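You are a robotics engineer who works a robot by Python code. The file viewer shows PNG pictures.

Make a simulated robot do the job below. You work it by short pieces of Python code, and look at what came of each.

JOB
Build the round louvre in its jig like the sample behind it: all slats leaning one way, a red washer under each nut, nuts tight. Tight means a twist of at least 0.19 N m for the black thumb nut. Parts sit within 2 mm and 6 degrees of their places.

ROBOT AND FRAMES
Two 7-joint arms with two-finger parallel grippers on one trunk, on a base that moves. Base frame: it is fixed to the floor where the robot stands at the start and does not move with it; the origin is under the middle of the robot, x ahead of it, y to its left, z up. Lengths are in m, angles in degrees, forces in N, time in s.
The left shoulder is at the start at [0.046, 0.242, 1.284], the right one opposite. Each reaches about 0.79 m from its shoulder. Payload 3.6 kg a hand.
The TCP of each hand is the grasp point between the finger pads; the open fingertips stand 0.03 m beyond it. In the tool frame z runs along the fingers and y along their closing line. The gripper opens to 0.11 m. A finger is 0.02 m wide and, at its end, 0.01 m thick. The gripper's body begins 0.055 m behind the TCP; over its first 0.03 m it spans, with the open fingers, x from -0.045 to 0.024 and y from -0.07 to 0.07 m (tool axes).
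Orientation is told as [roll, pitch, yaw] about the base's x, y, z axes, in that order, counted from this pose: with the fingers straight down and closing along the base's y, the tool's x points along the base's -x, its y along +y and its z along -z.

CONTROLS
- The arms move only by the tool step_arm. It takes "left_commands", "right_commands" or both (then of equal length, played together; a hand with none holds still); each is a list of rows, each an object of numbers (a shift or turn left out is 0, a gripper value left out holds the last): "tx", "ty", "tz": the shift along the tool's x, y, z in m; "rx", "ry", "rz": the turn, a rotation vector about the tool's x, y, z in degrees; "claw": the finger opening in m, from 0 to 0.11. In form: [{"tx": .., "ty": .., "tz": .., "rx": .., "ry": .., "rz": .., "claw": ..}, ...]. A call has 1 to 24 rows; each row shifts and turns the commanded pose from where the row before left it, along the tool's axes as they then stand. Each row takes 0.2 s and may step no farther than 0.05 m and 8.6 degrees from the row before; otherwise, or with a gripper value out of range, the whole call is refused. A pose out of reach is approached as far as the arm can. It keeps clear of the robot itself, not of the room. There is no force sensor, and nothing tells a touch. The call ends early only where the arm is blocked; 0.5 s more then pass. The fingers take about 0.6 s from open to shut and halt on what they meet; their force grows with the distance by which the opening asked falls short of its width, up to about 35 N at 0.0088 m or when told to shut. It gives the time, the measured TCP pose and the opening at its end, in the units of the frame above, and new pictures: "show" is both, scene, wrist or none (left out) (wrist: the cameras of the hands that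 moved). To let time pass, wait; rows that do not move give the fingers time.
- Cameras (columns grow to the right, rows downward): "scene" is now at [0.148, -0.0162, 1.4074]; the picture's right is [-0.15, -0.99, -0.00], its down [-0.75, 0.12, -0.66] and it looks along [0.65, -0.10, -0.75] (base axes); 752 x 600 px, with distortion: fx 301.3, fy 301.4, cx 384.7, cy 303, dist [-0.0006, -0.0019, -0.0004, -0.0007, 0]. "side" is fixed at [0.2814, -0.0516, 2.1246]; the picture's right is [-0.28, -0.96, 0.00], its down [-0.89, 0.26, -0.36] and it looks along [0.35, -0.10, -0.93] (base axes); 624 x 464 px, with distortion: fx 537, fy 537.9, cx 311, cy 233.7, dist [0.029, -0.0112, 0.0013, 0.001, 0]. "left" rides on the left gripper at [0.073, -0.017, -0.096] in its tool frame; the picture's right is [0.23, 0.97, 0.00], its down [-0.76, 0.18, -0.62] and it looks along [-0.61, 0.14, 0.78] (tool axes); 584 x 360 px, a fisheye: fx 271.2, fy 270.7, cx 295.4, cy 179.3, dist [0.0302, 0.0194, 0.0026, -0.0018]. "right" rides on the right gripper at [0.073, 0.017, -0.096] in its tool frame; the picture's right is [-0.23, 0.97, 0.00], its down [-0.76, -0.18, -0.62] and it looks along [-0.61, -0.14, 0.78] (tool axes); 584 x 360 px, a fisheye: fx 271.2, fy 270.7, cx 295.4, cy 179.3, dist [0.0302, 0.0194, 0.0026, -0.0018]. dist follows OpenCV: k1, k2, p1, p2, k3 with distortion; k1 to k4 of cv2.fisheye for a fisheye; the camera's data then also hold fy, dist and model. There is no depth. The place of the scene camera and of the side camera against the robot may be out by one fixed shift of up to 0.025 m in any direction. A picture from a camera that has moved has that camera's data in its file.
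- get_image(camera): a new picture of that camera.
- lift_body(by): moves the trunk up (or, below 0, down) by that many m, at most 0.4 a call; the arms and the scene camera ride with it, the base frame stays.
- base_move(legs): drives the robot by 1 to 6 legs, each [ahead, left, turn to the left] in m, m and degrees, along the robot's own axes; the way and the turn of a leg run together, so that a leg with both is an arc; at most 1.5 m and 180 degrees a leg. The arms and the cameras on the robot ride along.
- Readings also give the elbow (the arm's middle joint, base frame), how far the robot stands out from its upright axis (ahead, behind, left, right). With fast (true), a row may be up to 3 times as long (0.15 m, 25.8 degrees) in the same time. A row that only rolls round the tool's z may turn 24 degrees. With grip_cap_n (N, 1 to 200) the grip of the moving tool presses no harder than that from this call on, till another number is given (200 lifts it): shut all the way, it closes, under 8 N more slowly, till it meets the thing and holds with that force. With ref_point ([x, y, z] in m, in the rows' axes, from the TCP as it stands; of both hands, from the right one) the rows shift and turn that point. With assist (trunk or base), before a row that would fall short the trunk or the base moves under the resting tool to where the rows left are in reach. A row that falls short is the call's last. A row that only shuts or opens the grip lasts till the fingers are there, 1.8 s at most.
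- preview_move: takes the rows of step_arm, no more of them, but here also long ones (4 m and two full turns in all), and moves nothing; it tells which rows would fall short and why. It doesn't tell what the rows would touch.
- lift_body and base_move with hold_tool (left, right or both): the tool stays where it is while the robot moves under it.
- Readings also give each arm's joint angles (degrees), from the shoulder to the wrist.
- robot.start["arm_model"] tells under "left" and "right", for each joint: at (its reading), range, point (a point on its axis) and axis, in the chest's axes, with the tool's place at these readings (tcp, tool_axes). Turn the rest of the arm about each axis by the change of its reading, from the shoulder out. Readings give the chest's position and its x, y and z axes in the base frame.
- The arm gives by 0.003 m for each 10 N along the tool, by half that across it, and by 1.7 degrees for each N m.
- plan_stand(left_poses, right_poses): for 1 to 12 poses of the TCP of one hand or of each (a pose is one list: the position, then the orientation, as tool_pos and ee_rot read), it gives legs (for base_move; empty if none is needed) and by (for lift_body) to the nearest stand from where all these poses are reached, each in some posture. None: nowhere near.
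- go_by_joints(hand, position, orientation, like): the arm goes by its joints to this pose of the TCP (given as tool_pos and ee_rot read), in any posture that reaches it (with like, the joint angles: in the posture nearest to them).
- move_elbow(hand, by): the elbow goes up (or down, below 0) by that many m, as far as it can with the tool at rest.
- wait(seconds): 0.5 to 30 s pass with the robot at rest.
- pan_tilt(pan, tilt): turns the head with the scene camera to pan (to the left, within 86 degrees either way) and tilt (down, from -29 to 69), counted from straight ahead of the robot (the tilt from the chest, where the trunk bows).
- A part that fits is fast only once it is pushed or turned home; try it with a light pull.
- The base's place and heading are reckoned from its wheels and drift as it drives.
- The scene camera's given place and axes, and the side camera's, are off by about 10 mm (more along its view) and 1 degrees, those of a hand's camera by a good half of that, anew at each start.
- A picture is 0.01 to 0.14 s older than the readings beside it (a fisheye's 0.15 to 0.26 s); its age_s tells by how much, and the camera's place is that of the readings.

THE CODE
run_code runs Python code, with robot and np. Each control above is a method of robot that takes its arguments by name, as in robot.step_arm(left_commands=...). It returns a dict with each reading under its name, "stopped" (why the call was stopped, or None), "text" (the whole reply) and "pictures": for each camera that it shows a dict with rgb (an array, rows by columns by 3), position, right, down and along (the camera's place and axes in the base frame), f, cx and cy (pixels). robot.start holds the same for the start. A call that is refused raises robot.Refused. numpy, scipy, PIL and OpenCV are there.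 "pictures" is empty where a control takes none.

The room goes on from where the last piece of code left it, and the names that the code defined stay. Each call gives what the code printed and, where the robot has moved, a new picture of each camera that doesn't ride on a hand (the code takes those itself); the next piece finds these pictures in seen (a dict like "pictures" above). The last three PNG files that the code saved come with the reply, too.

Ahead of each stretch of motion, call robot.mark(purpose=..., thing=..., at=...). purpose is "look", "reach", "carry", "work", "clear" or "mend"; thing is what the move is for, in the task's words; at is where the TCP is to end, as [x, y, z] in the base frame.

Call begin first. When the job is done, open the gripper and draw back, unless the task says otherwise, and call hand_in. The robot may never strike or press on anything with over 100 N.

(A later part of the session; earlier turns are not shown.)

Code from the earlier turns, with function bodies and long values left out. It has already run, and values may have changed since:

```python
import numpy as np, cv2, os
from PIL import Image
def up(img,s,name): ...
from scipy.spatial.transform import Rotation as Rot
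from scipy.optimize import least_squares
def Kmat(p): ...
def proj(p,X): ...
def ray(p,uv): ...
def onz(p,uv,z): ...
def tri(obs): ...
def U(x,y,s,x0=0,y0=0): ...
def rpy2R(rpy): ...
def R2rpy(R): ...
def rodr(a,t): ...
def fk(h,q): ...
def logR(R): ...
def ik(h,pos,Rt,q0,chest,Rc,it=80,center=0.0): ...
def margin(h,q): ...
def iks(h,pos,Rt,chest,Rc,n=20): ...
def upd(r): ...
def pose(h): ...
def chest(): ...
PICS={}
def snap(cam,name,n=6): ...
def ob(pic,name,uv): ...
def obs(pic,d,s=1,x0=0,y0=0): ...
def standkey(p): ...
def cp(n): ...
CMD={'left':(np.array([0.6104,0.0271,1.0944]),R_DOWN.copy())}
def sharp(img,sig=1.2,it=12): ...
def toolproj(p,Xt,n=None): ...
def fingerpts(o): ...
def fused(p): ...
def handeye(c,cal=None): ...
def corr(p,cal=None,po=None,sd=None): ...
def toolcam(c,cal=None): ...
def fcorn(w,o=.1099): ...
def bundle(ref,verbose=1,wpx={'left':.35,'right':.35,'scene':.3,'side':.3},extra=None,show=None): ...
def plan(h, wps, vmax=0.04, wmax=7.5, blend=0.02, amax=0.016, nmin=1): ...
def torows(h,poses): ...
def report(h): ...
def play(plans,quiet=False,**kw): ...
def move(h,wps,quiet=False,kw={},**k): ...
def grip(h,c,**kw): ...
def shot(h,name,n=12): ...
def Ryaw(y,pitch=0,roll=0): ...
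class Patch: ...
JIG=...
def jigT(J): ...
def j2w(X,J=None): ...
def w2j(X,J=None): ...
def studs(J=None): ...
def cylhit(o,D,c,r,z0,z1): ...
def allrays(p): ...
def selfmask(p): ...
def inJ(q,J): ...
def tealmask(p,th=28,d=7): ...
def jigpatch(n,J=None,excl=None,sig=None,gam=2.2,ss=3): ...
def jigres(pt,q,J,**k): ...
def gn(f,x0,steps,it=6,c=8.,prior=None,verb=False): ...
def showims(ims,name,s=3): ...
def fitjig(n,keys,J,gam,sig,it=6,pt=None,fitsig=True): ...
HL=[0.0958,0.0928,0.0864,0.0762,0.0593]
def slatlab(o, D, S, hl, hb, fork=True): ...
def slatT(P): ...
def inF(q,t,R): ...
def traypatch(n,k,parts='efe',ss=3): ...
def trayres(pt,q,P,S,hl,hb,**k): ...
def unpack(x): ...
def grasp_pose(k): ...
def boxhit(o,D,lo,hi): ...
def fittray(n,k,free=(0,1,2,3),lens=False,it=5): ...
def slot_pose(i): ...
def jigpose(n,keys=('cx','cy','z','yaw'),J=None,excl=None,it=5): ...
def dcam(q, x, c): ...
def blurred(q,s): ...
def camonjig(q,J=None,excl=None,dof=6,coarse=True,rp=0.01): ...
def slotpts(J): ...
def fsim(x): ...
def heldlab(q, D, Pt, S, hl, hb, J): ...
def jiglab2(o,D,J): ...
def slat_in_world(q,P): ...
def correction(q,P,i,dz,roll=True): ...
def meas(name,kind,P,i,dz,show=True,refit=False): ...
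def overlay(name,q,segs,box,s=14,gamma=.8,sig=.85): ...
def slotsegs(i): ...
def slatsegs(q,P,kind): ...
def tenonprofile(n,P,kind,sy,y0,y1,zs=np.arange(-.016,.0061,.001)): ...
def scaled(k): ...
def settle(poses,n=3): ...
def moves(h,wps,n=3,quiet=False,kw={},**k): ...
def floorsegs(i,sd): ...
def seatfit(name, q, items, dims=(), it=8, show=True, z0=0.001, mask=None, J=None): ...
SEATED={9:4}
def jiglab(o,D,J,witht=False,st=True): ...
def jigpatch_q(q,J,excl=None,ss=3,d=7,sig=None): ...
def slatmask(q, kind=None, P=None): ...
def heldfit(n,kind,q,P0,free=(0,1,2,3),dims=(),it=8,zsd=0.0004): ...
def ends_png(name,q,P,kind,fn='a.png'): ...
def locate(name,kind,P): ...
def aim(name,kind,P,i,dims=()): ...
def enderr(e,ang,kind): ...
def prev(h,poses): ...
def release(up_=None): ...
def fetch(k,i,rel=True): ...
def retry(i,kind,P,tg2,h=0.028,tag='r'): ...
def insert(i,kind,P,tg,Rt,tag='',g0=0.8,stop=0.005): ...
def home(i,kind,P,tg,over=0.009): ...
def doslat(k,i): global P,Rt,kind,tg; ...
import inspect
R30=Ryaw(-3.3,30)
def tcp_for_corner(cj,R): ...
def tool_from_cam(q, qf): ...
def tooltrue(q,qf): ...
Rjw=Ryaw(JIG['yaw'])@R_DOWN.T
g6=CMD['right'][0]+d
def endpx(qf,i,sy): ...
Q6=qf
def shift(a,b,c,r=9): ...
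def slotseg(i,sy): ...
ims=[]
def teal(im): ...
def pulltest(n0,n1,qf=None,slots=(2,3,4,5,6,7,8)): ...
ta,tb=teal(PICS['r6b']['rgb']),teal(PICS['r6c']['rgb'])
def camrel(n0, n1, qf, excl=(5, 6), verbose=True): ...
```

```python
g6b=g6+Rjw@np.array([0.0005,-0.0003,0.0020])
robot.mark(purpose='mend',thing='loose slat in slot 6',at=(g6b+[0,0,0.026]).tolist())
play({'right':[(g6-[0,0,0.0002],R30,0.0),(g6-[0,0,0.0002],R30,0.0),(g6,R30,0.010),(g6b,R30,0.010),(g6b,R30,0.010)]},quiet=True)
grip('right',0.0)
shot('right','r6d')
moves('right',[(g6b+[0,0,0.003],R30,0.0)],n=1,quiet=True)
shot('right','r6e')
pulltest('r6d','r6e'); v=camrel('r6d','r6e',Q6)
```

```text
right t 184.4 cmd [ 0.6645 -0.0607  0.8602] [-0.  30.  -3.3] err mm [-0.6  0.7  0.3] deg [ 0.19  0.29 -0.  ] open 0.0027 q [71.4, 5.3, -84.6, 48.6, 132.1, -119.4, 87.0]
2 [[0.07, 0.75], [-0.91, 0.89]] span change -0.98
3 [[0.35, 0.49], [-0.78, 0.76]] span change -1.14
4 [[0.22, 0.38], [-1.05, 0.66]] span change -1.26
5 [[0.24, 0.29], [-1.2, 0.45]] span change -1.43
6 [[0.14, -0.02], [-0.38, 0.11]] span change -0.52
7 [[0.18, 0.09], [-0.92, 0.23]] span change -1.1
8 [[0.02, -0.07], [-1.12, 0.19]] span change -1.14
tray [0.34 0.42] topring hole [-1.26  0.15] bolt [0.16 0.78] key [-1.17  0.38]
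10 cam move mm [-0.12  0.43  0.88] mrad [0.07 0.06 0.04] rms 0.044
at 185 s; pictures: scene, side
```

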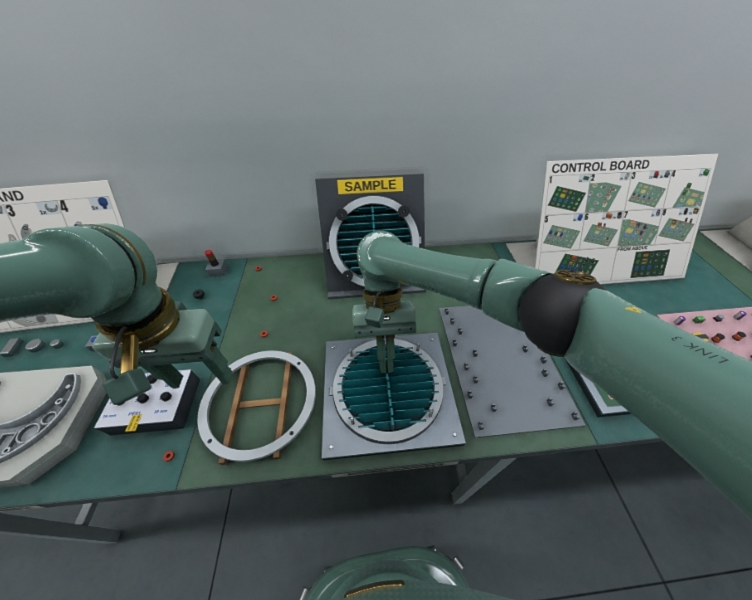

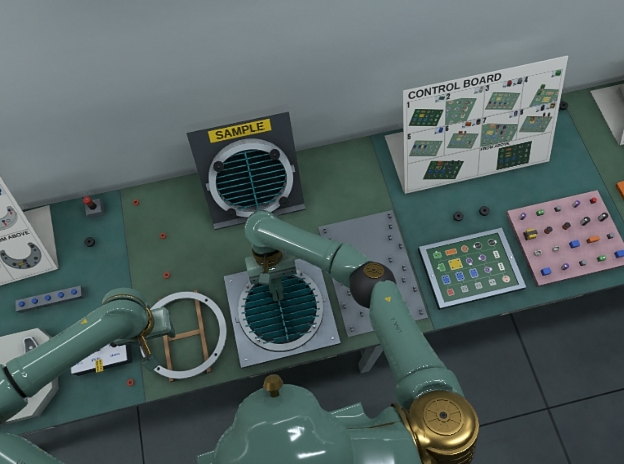

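```python
upd(robot.wait(seconds=0.5)); report('right')
shot('right','r6f')
pulltest('r6d','r6f'); v=camrel('r6d','r6f',Q6)
ta,tb=PICS['r6d']['rgb'].astype(float),PICS['r6f']['rgb'].astype(float)
up(np.clip(128+4*(tb-ta),0,255).astype(np.uint8),2,'a.png')
for nm in ('r6d','r6e','r6f'):
    q=cp(nm); qf,rms,m,pt=camonjig(q,excl=slatmask(q),rp=.002)
    tp,tR=tooltrue(q,qf); print(nm,rms,w2j(tp+tR@np.array([-0.01,0,0.03]))*1000,R2rpy(tR),(tp-q['cmd'][0])*1000)
```

```text
right t 185.4 cmd [ 0.6645 -0.0607  0.8632] [-0.  30.  -3.3] err mm [0.1 0.1 0.4] deg [ 0.19  0.29 -0.  ] open 0.0027 q [71.7, 5.4, -84.6, 48.9, 132.5, -119.7, 87.3]
2 [[1.26, 0.77], [-1.24, 1.43]] span change -2.49
3 [[1.14, 0.51], [-1.19, 1.17]] span change -2.32
4 [[1.35, 0.17], [-1.5, 0.89]] span change -2.85
5 [[1.43, -0.1], [-1.66, 0.49]] span change -3.09
6 [[0.3, 0.05], [-0.34, -0.04]] span change -0.64
7 [[1.31, -0.54], [-1.45, -0.14]] span change -2.76
8 [[0.97, -0.79], [-1.67, -0.42]] span change -2.64
tray [1.37 0.32] topring hole [-2.17 -0.22] bolt [1.9  0.77] key [-1.7   0.51]
10 cam move mm [-0.04  0.27  2.08] mrad [ 0.13 -0.3   0.16] rms 0.046
r6d 5.906456085801799 [31.0698  0.4521  8.9614] [ 0.2645 30.4388 -3.0885] [2.0818 0.9181 0.7117]
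r6e 6.0875310057233785 [30.9175  0.9178  9.8242] [ 0.2789 30.4748 -3.0777] [ 1.9761  1.3846 -1.4297]
r6f 6.0472617100871995 [31.0776  0.7377 11.0115] [ 0.2915 30.4826 -3.0716] [ 2.1293  1.1893 -0.2433]
at 185 s; pictures: scene, side, a.png
```

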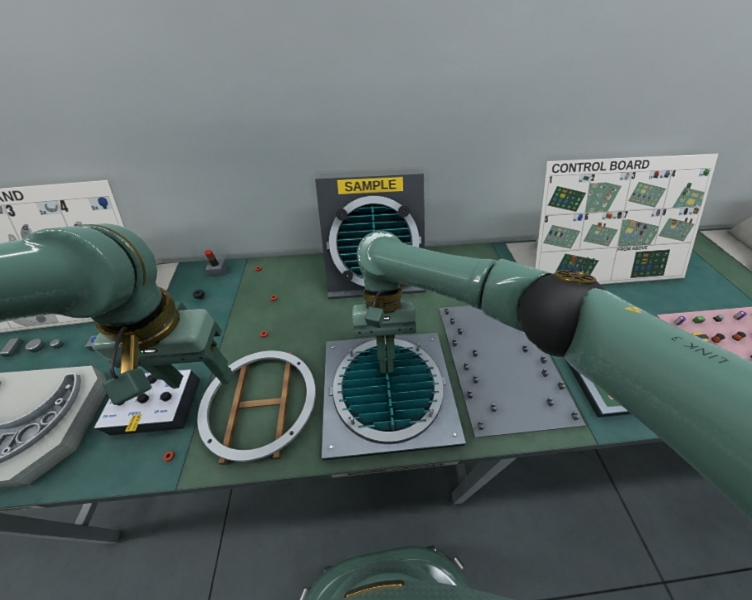

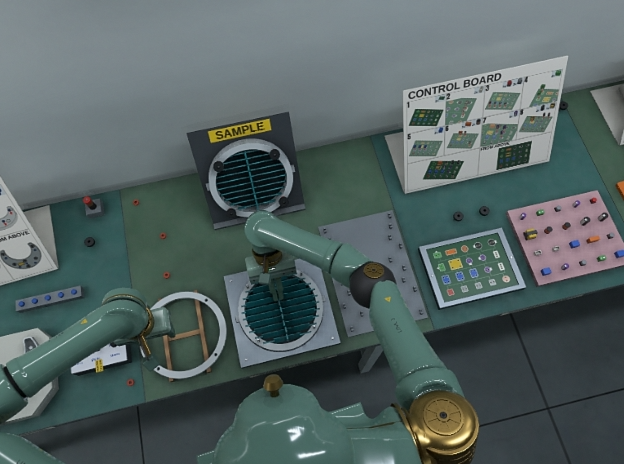

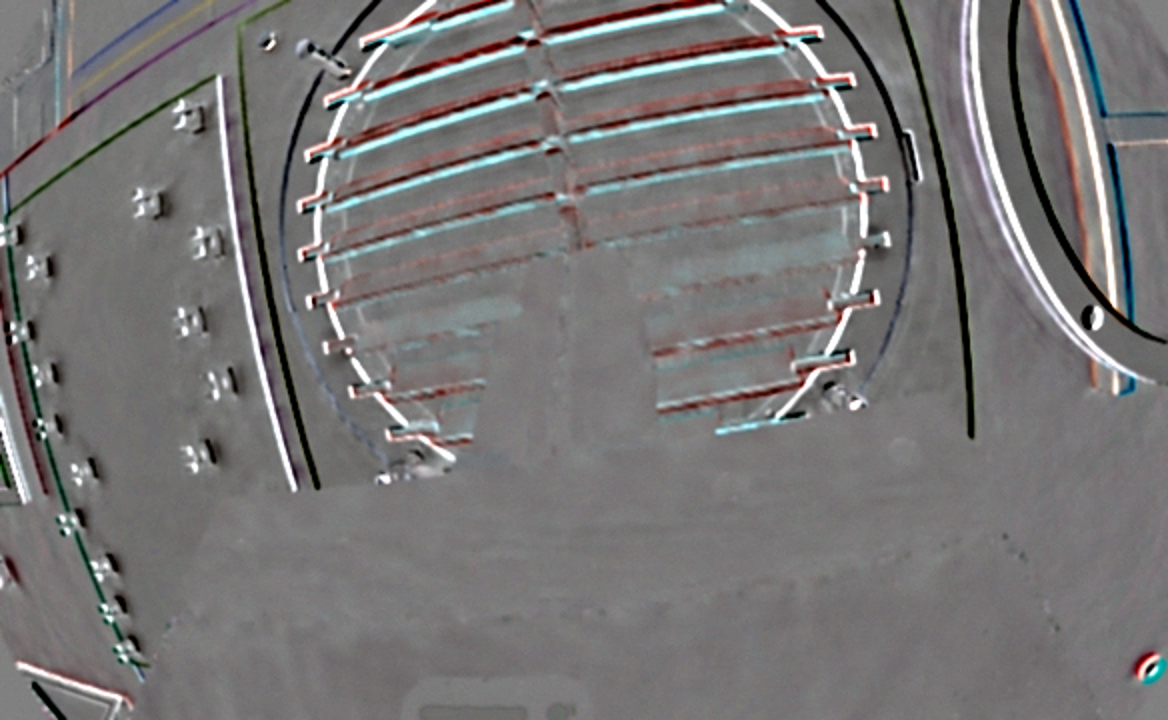

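```python
robot.mark(purpose='mend',thing='loose slat in slot 6',at=(g6b+[0,0,0.0125]).tolist())
moves('right',[(g6b+[0,0,0.030],R30,0.0),(g6b+[0,0,0.0125],R30,0.0)],n=4,vmax=0.012,blend=0.0)
shot('right','r6g')
q=cp('r6g'); qf,rms,m,pt=camonjig(q,excl=slatmask(q),rp=.002)
tp,tR=tooltrue(q,qf); print(rms,w2j(tp+tR@np.array([-0.01,0,0.03]))*1000,R2rpy(tR),(tp-q['cmd'][0])*1000)
pulltest('r6f','r6g',slots=(6,))
up(sharp(PICS['r6g']['rgb'],1.2),2,'a.png')
```

```text
right t 187.3 cmd [ 0.6645 -0.0607  0.8727] [-0.  30.  -3.3] err mm [-0.9  0.2  0.2] deg [-0.01 -0.1   0.2 ] open 0.0027 q [72.6, 6.6, -84.8, 51.8, 133.5, -120.3, 89.5]
10.134510842256756 [30.579   0.2943 20.7542] [ 0.1261 30.1733 -3.2057] [1.4426 0.8562 0.0348]
6 [[0.08, 0.13], [0.14, -0.04]] span change 0.05
tray [8.19 0.99] topring hole [6.08 2.19] bolt [  5.93 -10.87] key [5.18 9.53]
at 187 s; pictures: scene, side, a.png
```

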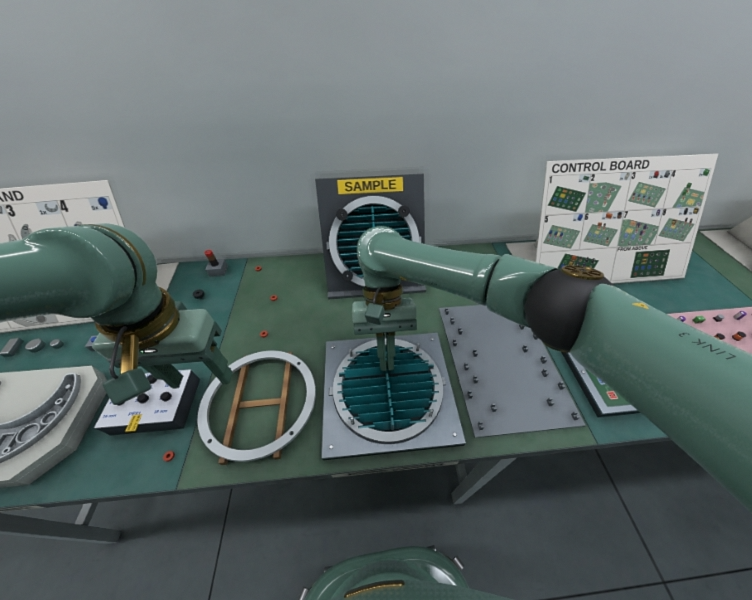

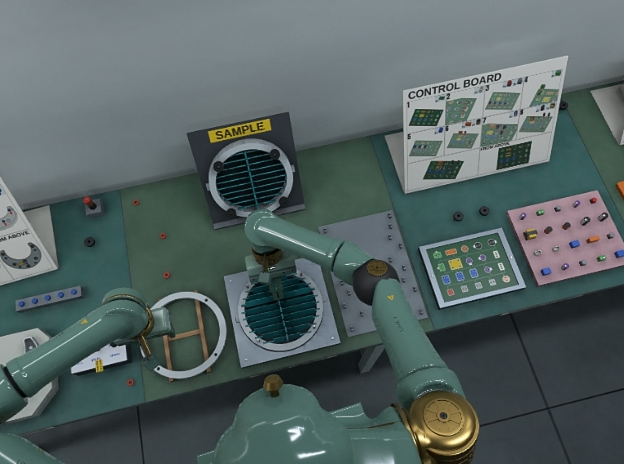

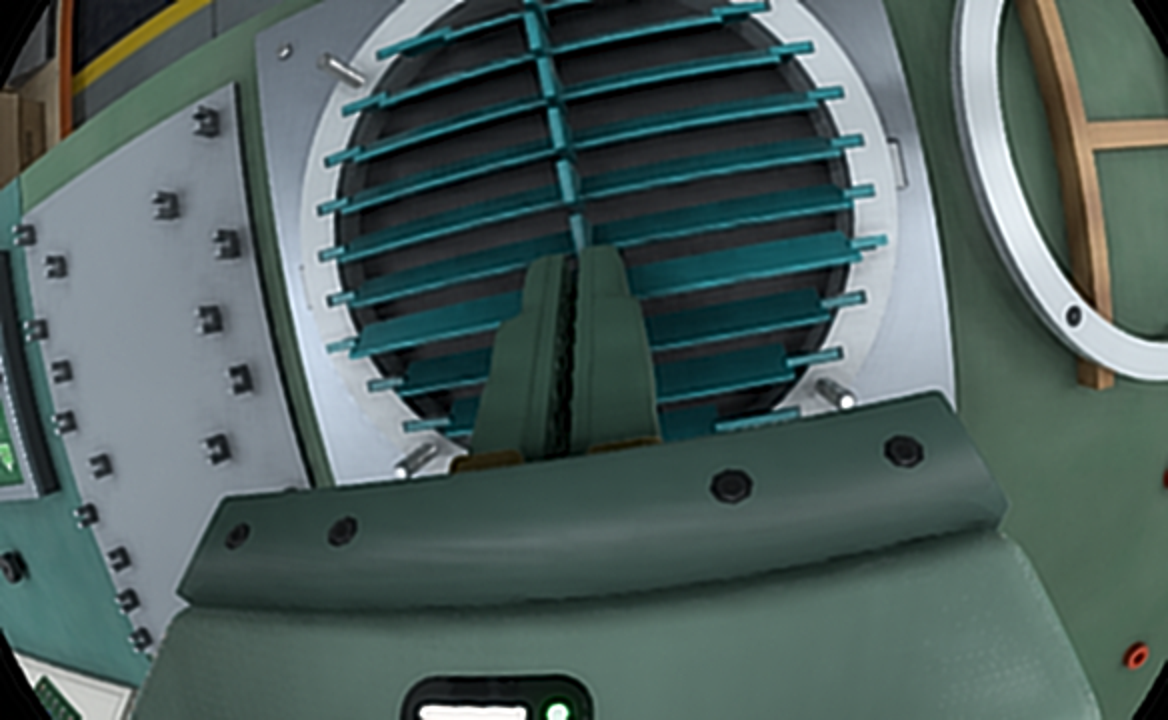

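```python
def where(nm,ex=None):
    shot('right',nm)
    q=cp(nm); qf,rms,m,pt=camonjig(q,excl=slatmask(q),rp=.002)
    tp,tR=tooltrue(q,qf); c=w2j(tp+tR@np.array([-0.01,0,0.03]))*1000
    print(nm,'rms',round(rms,1),'corner',np.round(c,2),np.round(R2rpy(tR),2),'off',np.round((tp-q['cmd'][0])*1000,2))
    return c,qf
s6=g6b+Rjw@np.array([0.0003,0.0001,0.0011])
robot.mark(purpose='mend',thing='loose slat in slot 6',at=s6.tolist())
moves('right',[(s6+[0,0,0.0105],R30,0.0),(s6+[0,0,0.003],R30,0.0)],n=3,vmax=0.004,blend=0.0003)
c,qf=where('r6h'); pulltest('r6g','r6h',slots=(6,))
```

```text
right t 188.6 cmd [ 0.6648 -0.0606  0.8643] [-0.  30.  -3.3] err mm [ 0.1  0.1 -0.1] deg [ 0.17 -0.11 -0.1 ] open 0.0027 q [71.8, 5.7, -84.7, 49.6, 132.2, -119.5, 87.7]
r6h rms 6.3 corner [31.12  0.57 11.83] [ 0.16 30.23 -3.19] off [ 1.72  1.   -0.49]
6 [[-0.03, -0.11], [-0.13, -0.13]] span change -0.11
tray [-7.44 -1.13] topring hole [-4.27 -4.62] bolt [-1.06 -3.51] key [ 5.12 -3.65]
at 189 s; pictures: scene, side
```

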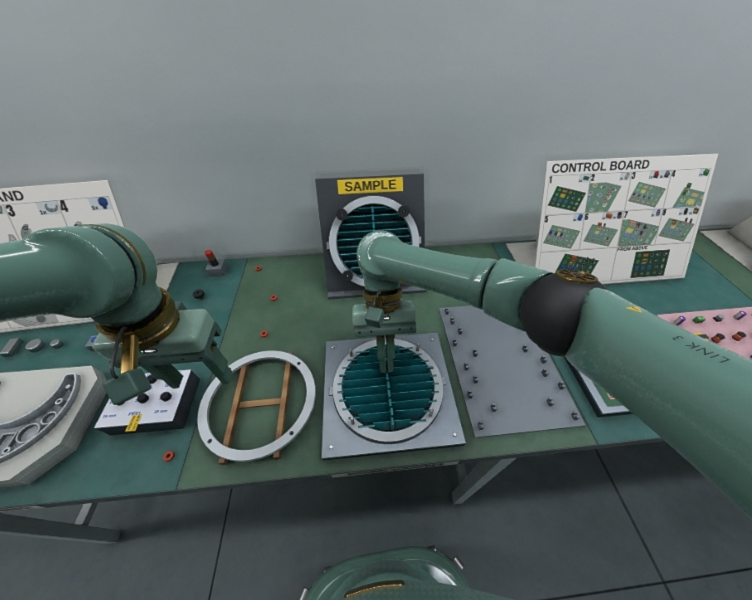

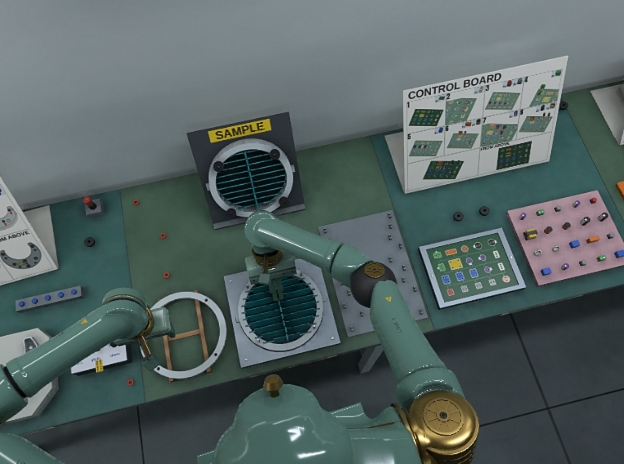

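```python
def pressd(d): return Rjw@np.array([-0.25*d,0,-d])
robot.mark(purpose='work',thing='slat in slot 6: press home',at=s6.tolist())
moves('right',[(s6,R30,0.0),(s6+pressd(0.0065),R30,0.0)],n=3,vmax=0.003,blend=0.0003)
c,qf=where('r6i'); pulltest('r6h','r6i',slots=(6,))
print('against the loose lie at the start'); pulltest('r6b','r6i',slots=(4,5,6,7))
ims=[]
for nm in ('r6b','r6i'):
    row=[]
    for box in ((140,115,200,210),(405,80,465,175)):
        row.append(overlay(nm,Q6,[],box,s=7,gamma=0.9))
    ims.append(np.hstack(row))
Image.fromarray(np.hstack(ims)).save('a.png')
```

```text
right t 190.1 cmd [ 0.6632 -0.0605  0.8548] [-0.  30.  -3.3] err mm [ 1.  -0.7  4.9] deg [ 0.17 -0.11 -0.1 ] open 0.0027 q [71.4, 5.3, -84.5, 48.6, 131.6, -119.2, 86.9]
r6i rms 5.8 corner [30.86  0.5   8.38] [ 0.22 30.13 -3.2 ] off [3.02 0.82 5.57]
6 [[-0.29, 0.11], [0.48, 0.0]] span change 0.78
tray [-3.11 -0.03] topring hole [3.39 0.58] bolt [-0.35  0.81] key [ 1.84 -3.36]
against the loose lie at the start
4 [[2.0, -1.54], [-1.45, -1.63]] span change -3.45
5 [[2.06, -1.61], [-0.85, -1.71]] span change -2.91
6 [[1.11, -1.66], [-1.52, -2.34]] span change -2.63
7 [[1.71, -2.15], [-0.41, -2.49]] span change -2.13
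tray [ 1.51 -1.07] topring hole [-1.6  -2.51] bolt [ 1.26 -0.65] key [-1.14 -1.17]
at 190 s; pictures: scene, side, a.png
```

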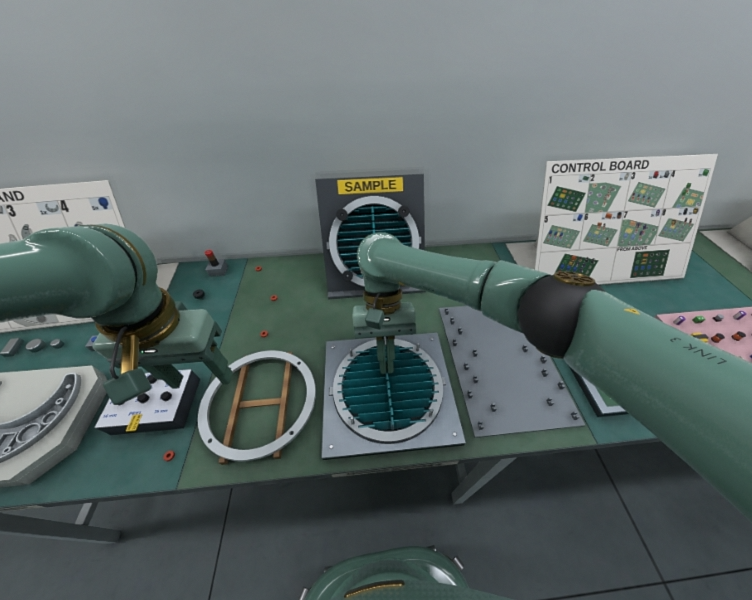

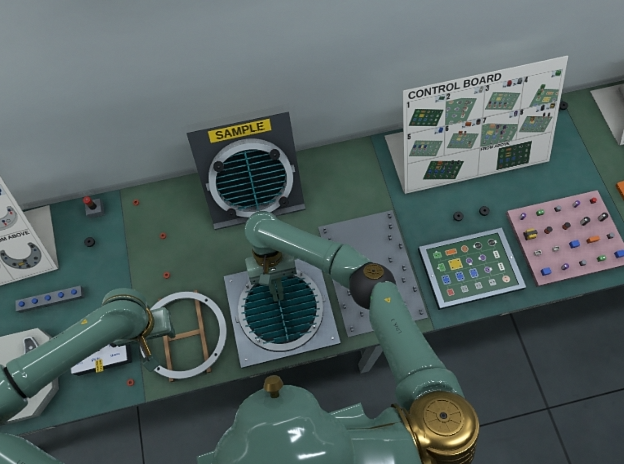

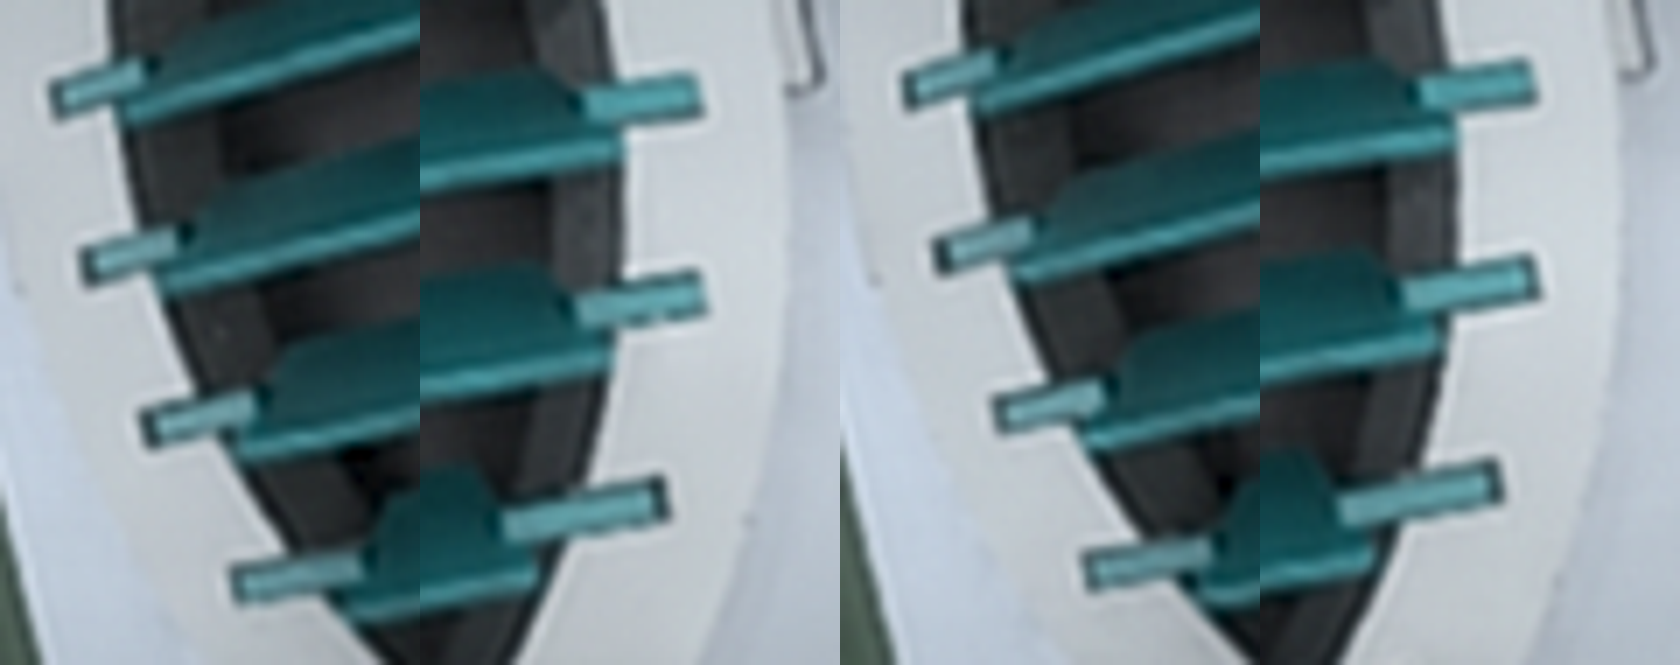

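```python
def relrise(n0,n1,i,qf=None):
    # rise of slat i against the ring between two pictures, mm, at each end and mean
    qf=qf or Q6
    v=camrel(n0,n1,qf,excl=(5,6),verbose=False)
    ta,tb=teal(PICS[n0]['rgb']),teal(PICS[n1]['rgb'])
    xi=(i-4.5)*JIG['pitch']; k=SEATED[i]
    P=np.array([j2w(np.array([xi,sy*(HL[k]-0.007),-0.002])) for sy in (-1,1)])
    c=proj(qf,P); s=np.array([shift(ta,tb,cc,11) for cc in c])
    dR=Rot.from_rotvec(v[3:]*1e-3).as_matrix()
    def f(w):
        Pw=P+w*1e-3
        return (proj(qf,(Pw-qf['position']-v[:3]*1e-3)@dR+qf['position'])-c-s).ravel()
    w=least_squares(f,np.zeros(3)).x
    print('cam move',np.round(v[:3],2),'slat',i,'move',np.round(w,2))
    return w
for a_,b_ in (('r6b','r6c'),('r6d','r6f')):
    relrise(a_,b_,5); relrise(a_,b_,6)
robot.mark(purpose='work',thing='slat in slot 6: light pull',at=(s6+[0,0,0.0005]).tolist())
moves('right',[(s6+[0,0,0.0005],R30,0.0)],n=4,vmax=0.003)
c,qf=where('r6j'); w=relrise('r6i','r6j',6)
```

```text
cam move [0.51 0.02 1.56] slat 5 move [0.42 0.07 1.53]
cam move [0.51 0.02 1.56] slat 6 move [0.34 0.12 1.24]
cam move [-0.04  0.27  2.08] slat 5 move [-0.04  0.04 -0.1 ]
cam move [-0.04  0.27  2.08] slat 6 move [0.02 0.25 1.65]
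right t 191.6 cmd [ 0.6648 -0.0606  0.8618] [-0.  30.  -3.3] err mm [0.5 0.2 0.8] deg [ 0.08 -0.1  -0.05] open 0.0027 q [71.6, 5.5, -84.6, 49.1, 131.9, -119.4, 87.4]
r6j rms 6.2 corner [31.26  0.65  9.98] [ 0.18 30.17 -3.25] off [1.83 1.06 0.16]
cam move [0.52 0.18 1.6 ] slat 6 move [0.37 0.16 1.23]
at 192 s; pictures: scene, side
```

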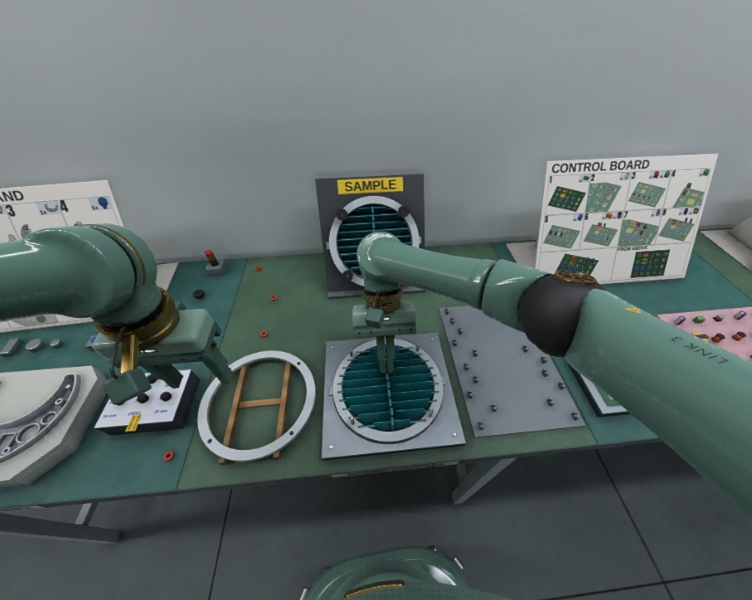

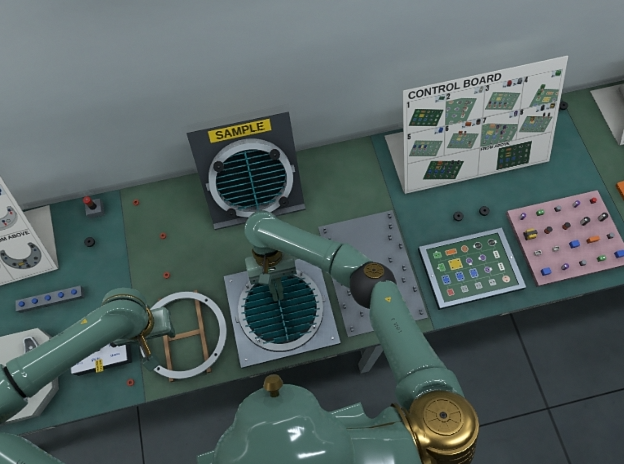

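```python
for b_ in ('r6d','r6i','r6j'):
    relrise('r6b',b_,6); relrise('r6b',b_,5)
# absolute position of each slat's tenon tops by teal edges
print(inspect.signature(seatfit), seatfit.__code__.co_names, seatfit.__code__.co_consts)
```

```text
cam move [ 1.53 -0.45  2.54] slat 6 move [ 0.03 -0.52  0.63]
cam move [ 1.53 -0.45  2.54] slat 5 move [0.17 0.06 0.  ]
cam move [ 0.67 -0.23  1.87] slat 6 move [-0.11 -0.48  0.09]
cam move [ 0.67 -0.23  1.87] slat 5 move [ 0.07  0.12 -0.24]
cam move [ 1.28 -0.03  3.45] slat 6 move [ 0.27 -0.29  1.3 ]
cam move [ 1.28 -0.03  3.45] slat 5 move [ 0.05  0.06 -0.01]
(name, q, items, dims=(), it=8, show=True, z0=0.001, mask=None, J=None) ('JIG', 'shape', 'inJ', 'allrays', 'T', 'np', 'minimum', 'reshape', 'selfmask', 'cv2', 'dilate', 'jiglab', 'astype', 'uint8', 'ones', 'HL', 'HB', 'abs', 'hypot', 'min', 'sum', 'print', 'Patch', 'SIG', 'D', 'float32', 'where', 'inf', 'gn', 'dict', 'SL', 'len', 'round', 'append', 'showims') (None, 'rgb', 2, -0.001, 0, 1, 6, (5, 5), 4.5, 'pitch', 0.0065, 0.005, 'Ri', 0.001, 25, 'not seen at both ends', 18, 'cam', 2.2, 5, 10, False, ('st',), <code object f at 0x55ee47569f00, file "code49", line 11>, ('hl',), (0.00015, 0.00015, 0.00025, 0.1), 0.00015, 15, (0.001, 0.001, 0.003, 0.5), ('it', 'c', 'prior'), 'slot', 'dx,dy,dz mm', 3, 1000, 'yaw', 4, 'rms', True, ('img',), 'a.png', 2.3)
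at 192 s; pictures: none, as the robot has not moved
```

```python
names=list(PICS.keys())
print([(n,round(PICS[n]['cmd'][0][2],4),round(PICS[n]['tcp'][2],4)) for n in names if 'cmd' in PICS[n] and PICS[n]['cam']=='right'])
```

```text
[('R3', np.float64(0.895), np.float64(0.8947)), ('R4', np.float64(0.8515), np.float64(0.8508)), ('R5', np.float64(0.8515), np.float64(0.8513)), ('R6', np.float64(0.8906), np.float64(0.8896)), ('R7', np.float64(0.87), np.float64(0.8695)), ('R8', np.float64(0.8698), np.float64(0.8698)), ('R9', np.float64(0.8652), np.float64(0.8647)), ('R10', np.float64(0.8667), np.float64(0.867)), ('R11', np.float64(0.8662), np.float64(0.8656)), ('R11b', np.float64(0.8662), np.float64(0.8656)), ('R12', np.float64(0.8662), np.float64(0.8656)), ('R13', np.float64(0.8673), np.float64(0.8669)), ('R14', np.float64(0.8629), np.float64(0.8636)), ('R15', np.float64(0.8543), np.float64(0.8589)), ('R16', np.float64(0.8513), np.float64(0.8583)), ('R17', np.float64(0.8473), np.float64(0.8559)), ('R18', np.float64(0.8438), np.float64(0.8558)), ('R19', np.float64(0.8578), np.float64(0.8584)), ('G8', np.float64(0.8513), np.float64(0.8518)), ('A8', np.float64(0.8701), np.float64(0.8702)), ('B80', np.float64(0.8678), np.float64(0.8668)), ('I8', np.float64(0.8627), np.float64(0.8621)), ('H8', np.float64(0.8453), np.float64(0.8567)), ('U8', np.float64(0.8596), np.float64(0.8585)), ('G9', np.float64(0.8513), np.float64(0.8518)), ('A7', np.float64(0.8703), np.float64(0.8703)), ('B70', np.float64(0.8682), np.float64(0.8686)), ('I7', np.float64(0.8627), np.float64(0.862)), ('H7', np.float64(0.8451), np.float64(0.8562)), ('U7', np.float64(0.8594), np.float64(0.8578)), ('G10', np.float64(0.8513), np.float64(0.853)), ('A6', np.float64(0.8705), np.float64(0.8703)), ('B60', np.float64(0.8687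), np.float64(0.8671)), ('B61', np.float64(0.8691), np.float64(0.8678)), ('I6', np.float64(0.8637), np.float64(0.8629)), ('H6', np.float64(0.8444), np.float64(0.8579)), ('U6', np.float64(0.8604), np.float64(0.86)), ('M6', np.float64(0.8706), np.float64(0.8706)), ('I6b', np.float64(0.8641), np.float64(0.8647)), ('M6r', np.float64(0.8693), np.float64(0.8692)), ('I6r', np.float64(0.8639), np.float64(0.8631)), ('M6s', np.float64(0.8686), np.float64(0.8688)), ('I6s', np.float64(0.8561), np.float64(0.8579)), ('M6t', np.float64(0.8677), np.float64(0.8674)), ('M6u', np.float64(0.8684), np.float64(0.8692)), ('I6t', np.float64(0.8562), np.float64(0.8582)), ('H6t', np.float64(0.8415), np.float64(0.8579)), ('U6t', np.float64(0.859), np.float64(0.8595)), ('G7', np.float64(0.8513), np.float64(0.8535)), ('A5', np.float64(0.8704), np.float64(0.8711)), ('B50', np.float64(0.8666), np.float64(0.8672)), ('I5', np.float64(0.855), np.float64(0.8572)), ('H5', np.float64(0.8456), np.float64(0.8571)), ('U5', np.float64(0.8584), np.float64(0.8581)), ('G3', np.float64(0.8513), np.float64(0.8536)), ('A4', np.float64(0.8709), np.float64(0.8707)), ('B40', np.float64(0.8689), np.float64(0.8694)), ('I4', np.float64(0.8625), np.float64(0.8648)), ('J4', np.float64(0.8563), np.float64(0.8594)), ('H4', np.float64(0.8488), np.float64(0.8571)), ('U4', np.float64(0.8594), np.float64(0.8583)), ('G1', np.float64(0.8513), np.float64(0.8512)), ('A3', np.float64(0.8703), np.float64(0.8698)), ('B30', np.float64(0.8692), np.float64(0.8699)), ('I3', np.float64(0.8615), np.float64(0.8626)), ('J3', np.float64(0.8553), np.float64(0.8573)), ('H3', np.float64(0.8478), np.float64(0.857)), ('U3', np.float64(0.8584), np.float64(0.8573)), ('G5', np.float64(0.8513), np.float64(0.8511)), ('A2', np.float64(0.87), np.float64(0.8722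)), ('B20', np.float64(0.8679), np.float64(0.8692)), ('I2', np.float64(0.8605), np.float64(0.8616)), ('J2', np.float64(0.8543), np.float64(0.8573)), ('H2', np.float64(0.8468), np.float64(0.8571)), ('U2', np.float64(0.8574), np.float64(0.8572)), ('G4', np.float64(0.8513), np.float64(0.853)), ('A1', np.float64(0.8704), np.float64(0.8711)), ('B10', np.float64(0.868), np.float64(0.8685)), ('I1', np.float64(0.8608), np.float64(0.8619)), ('H1', np.float64(0.846), np.float64(0.8575)), ('U1', np.float64(0.8581), np.float64(0.8585)), ('G2', np.float64(0.8513), np.float64(0.8522)), ('A0', np.float64(0.8704), np.float64(0.8709)), ('B00', np.float64(0.8666), np.float64(0.8674)), ('I0', np.float64(0.8591), np.float64(0.8606)), ('H0', np.float64(0.8443), np.float64(0.8578)), ('U0', np.float64(0.8564), np.float64(0.8579)), ('U0b', np.float64(0.8594), np.float64(0.8593)), ('chk0', np.float64(0.8594), np.float64(0.8593)), ('r6a', np.float64(0.88), np.float64(0.8809)), ('r6b', np.float64(0.8582), np.float64(0.8588)), ('r6c', np.float64(0.8602), np.float64(0.8614)), ('r6d', np.float64(0.8602), np.float64(0.8605)), ('r6e', np.float64(0.8632), np.float64(0.8637)), ('r6f', np.float64(0.8632), np.float64(0.8636)), ('r6g', np.float64(0.8727), np.float64(0.8729)), ('r6h', np.float64(0.8643), np.float64(0.8642)), ('r6i', np.float64(0.8548), np.float64(0.8597)), ('r6j', np.float64(0.8618), np.float64(0.8626))]
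at 192 s; pictures: none, as the robot has not moved
```

```python
def dif(a,b,g=4):
    A,B=PICS[a]['rgb'].astype(float),PICS[b]['rgb'].astype(float)
    d=np.clip(128+g*(B-A),0,255).astype(np.uint8)[10:250,40:584]
    d=np.ascontiguousarray(cv2.resize(d,None,fx=1.5,fy=1.5,interpolation=cv2.INTER_CUBIC))
    cv2.putText(d,a+'>'+b,(5,20),0,0.7,(255,255,0),2); return d
prs=[('R18','R19'),('H8','U8'),('H7','U7'),('H6','U6'),('H6t','U6t'),('H5','U5'),('H4','U4'),('H3','U3'),('H2','U2'),('H1','U1'),('H0','U0'),('U0','U0b')]
D_=[dif(*p) for p in prs]
Image.fromarray(np.vstack([np.hstack(D_[i:i+2]) for i in (0,2,4)])).save('a.png')
Image.fromarray(np.vstack([np.hstack(D_[i:i+2]) for i in (6,8,10)])).save('b.png')
```

```text
at 192 s; pictures: a.png, b.png
```

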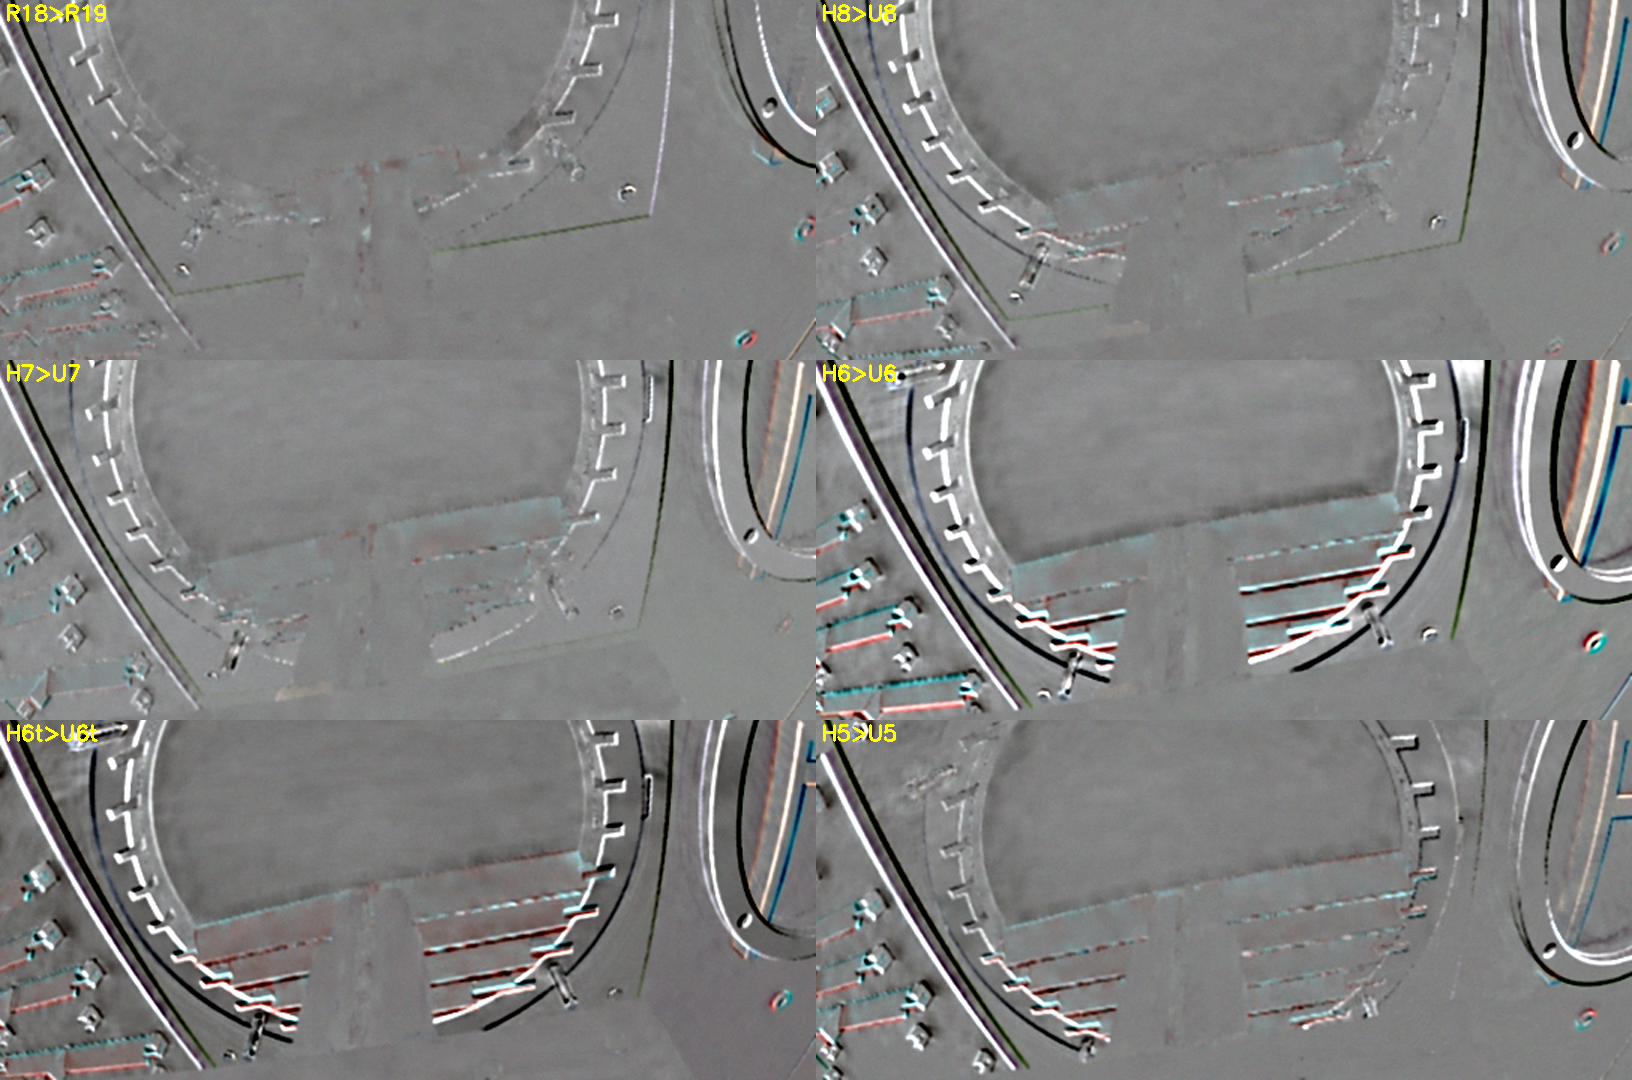

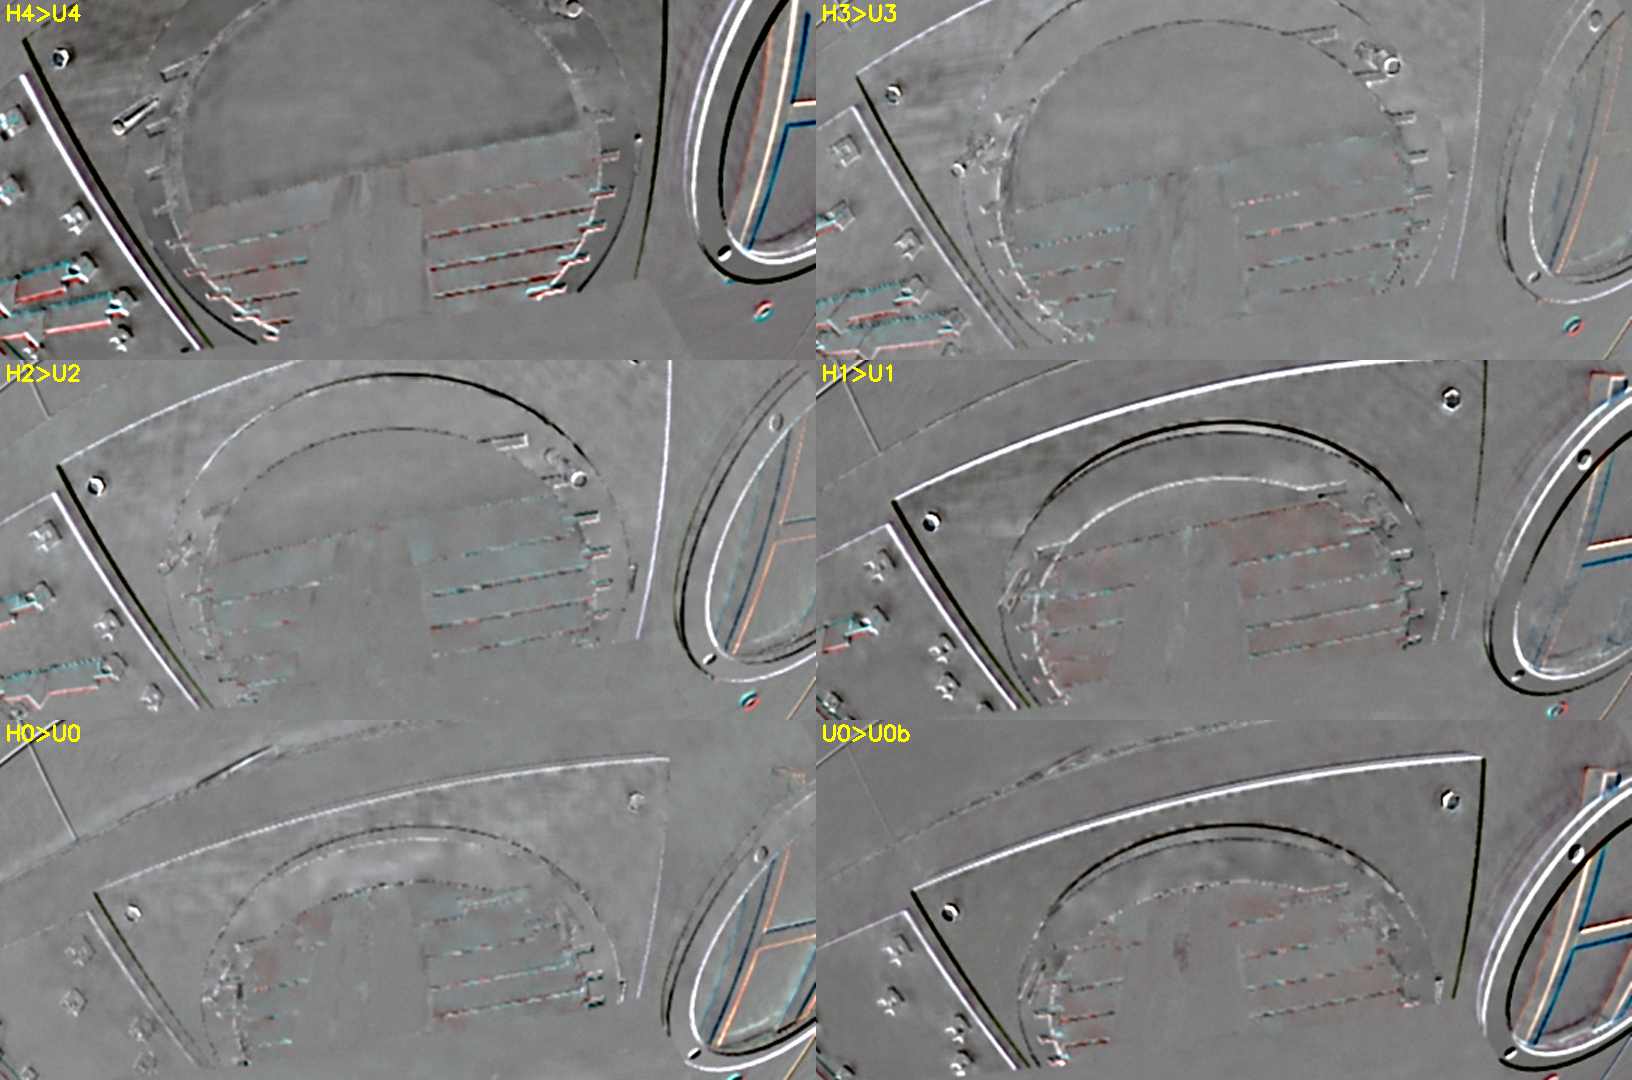

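```python
robot.mark(purpose='mend',thing='loose slat in slot 6',at=CMD['right'][0].tolist())
p_,R_=CMD['right']
play({'right':[(p_,R_,0.010)]+[(p_,R_,0.010)]*2})
c,qf=where('r6k'); relrise('r6j','r6k',6); relrise('r6b','r6k',6); relrise('r6b','r6k',5);
ims=[]
for nm in ('r6j','r6k'):
    row=[]
    for box in ((140,115,200,210),(405,80,465,175)):
        row.append(overlay(nm,Q6,[],box,s=7,gamma=0.9))
    ims.append(np.hstack(row))
Image.fromarray(np.hstack(ims)).save('a.png')
```

```text
right t 192.6 cmd [ 0.6648 -0.0606  0.8618] [-0.  30.  -3.3] err mm [ 0.2 -0.3  1.5] deg [ 0.08 -0.1  -0.05] open 0.0096 q [71.7, 5.4, -84.6, 48.9, 132.0, -119.5, 87.4]
r6k rms 6.1 corner [31.7   0.79 10.58] [ 0.16 30.18 -3.24] off [2.28 1.18 0.76]
cam move [0.4  0.17 0.61] slat 6 move [-0.07 -0.07 -1.37]
cam move [1.79 0.21 4.03] slat 6 move [ 0.19 -0.36 -0.14]
cam move [1.79 0.21 4.03] slat 5 move [ 0.02 -0.03 -0.1 ]
at 193 s; pictures: scene, side, a.png
```

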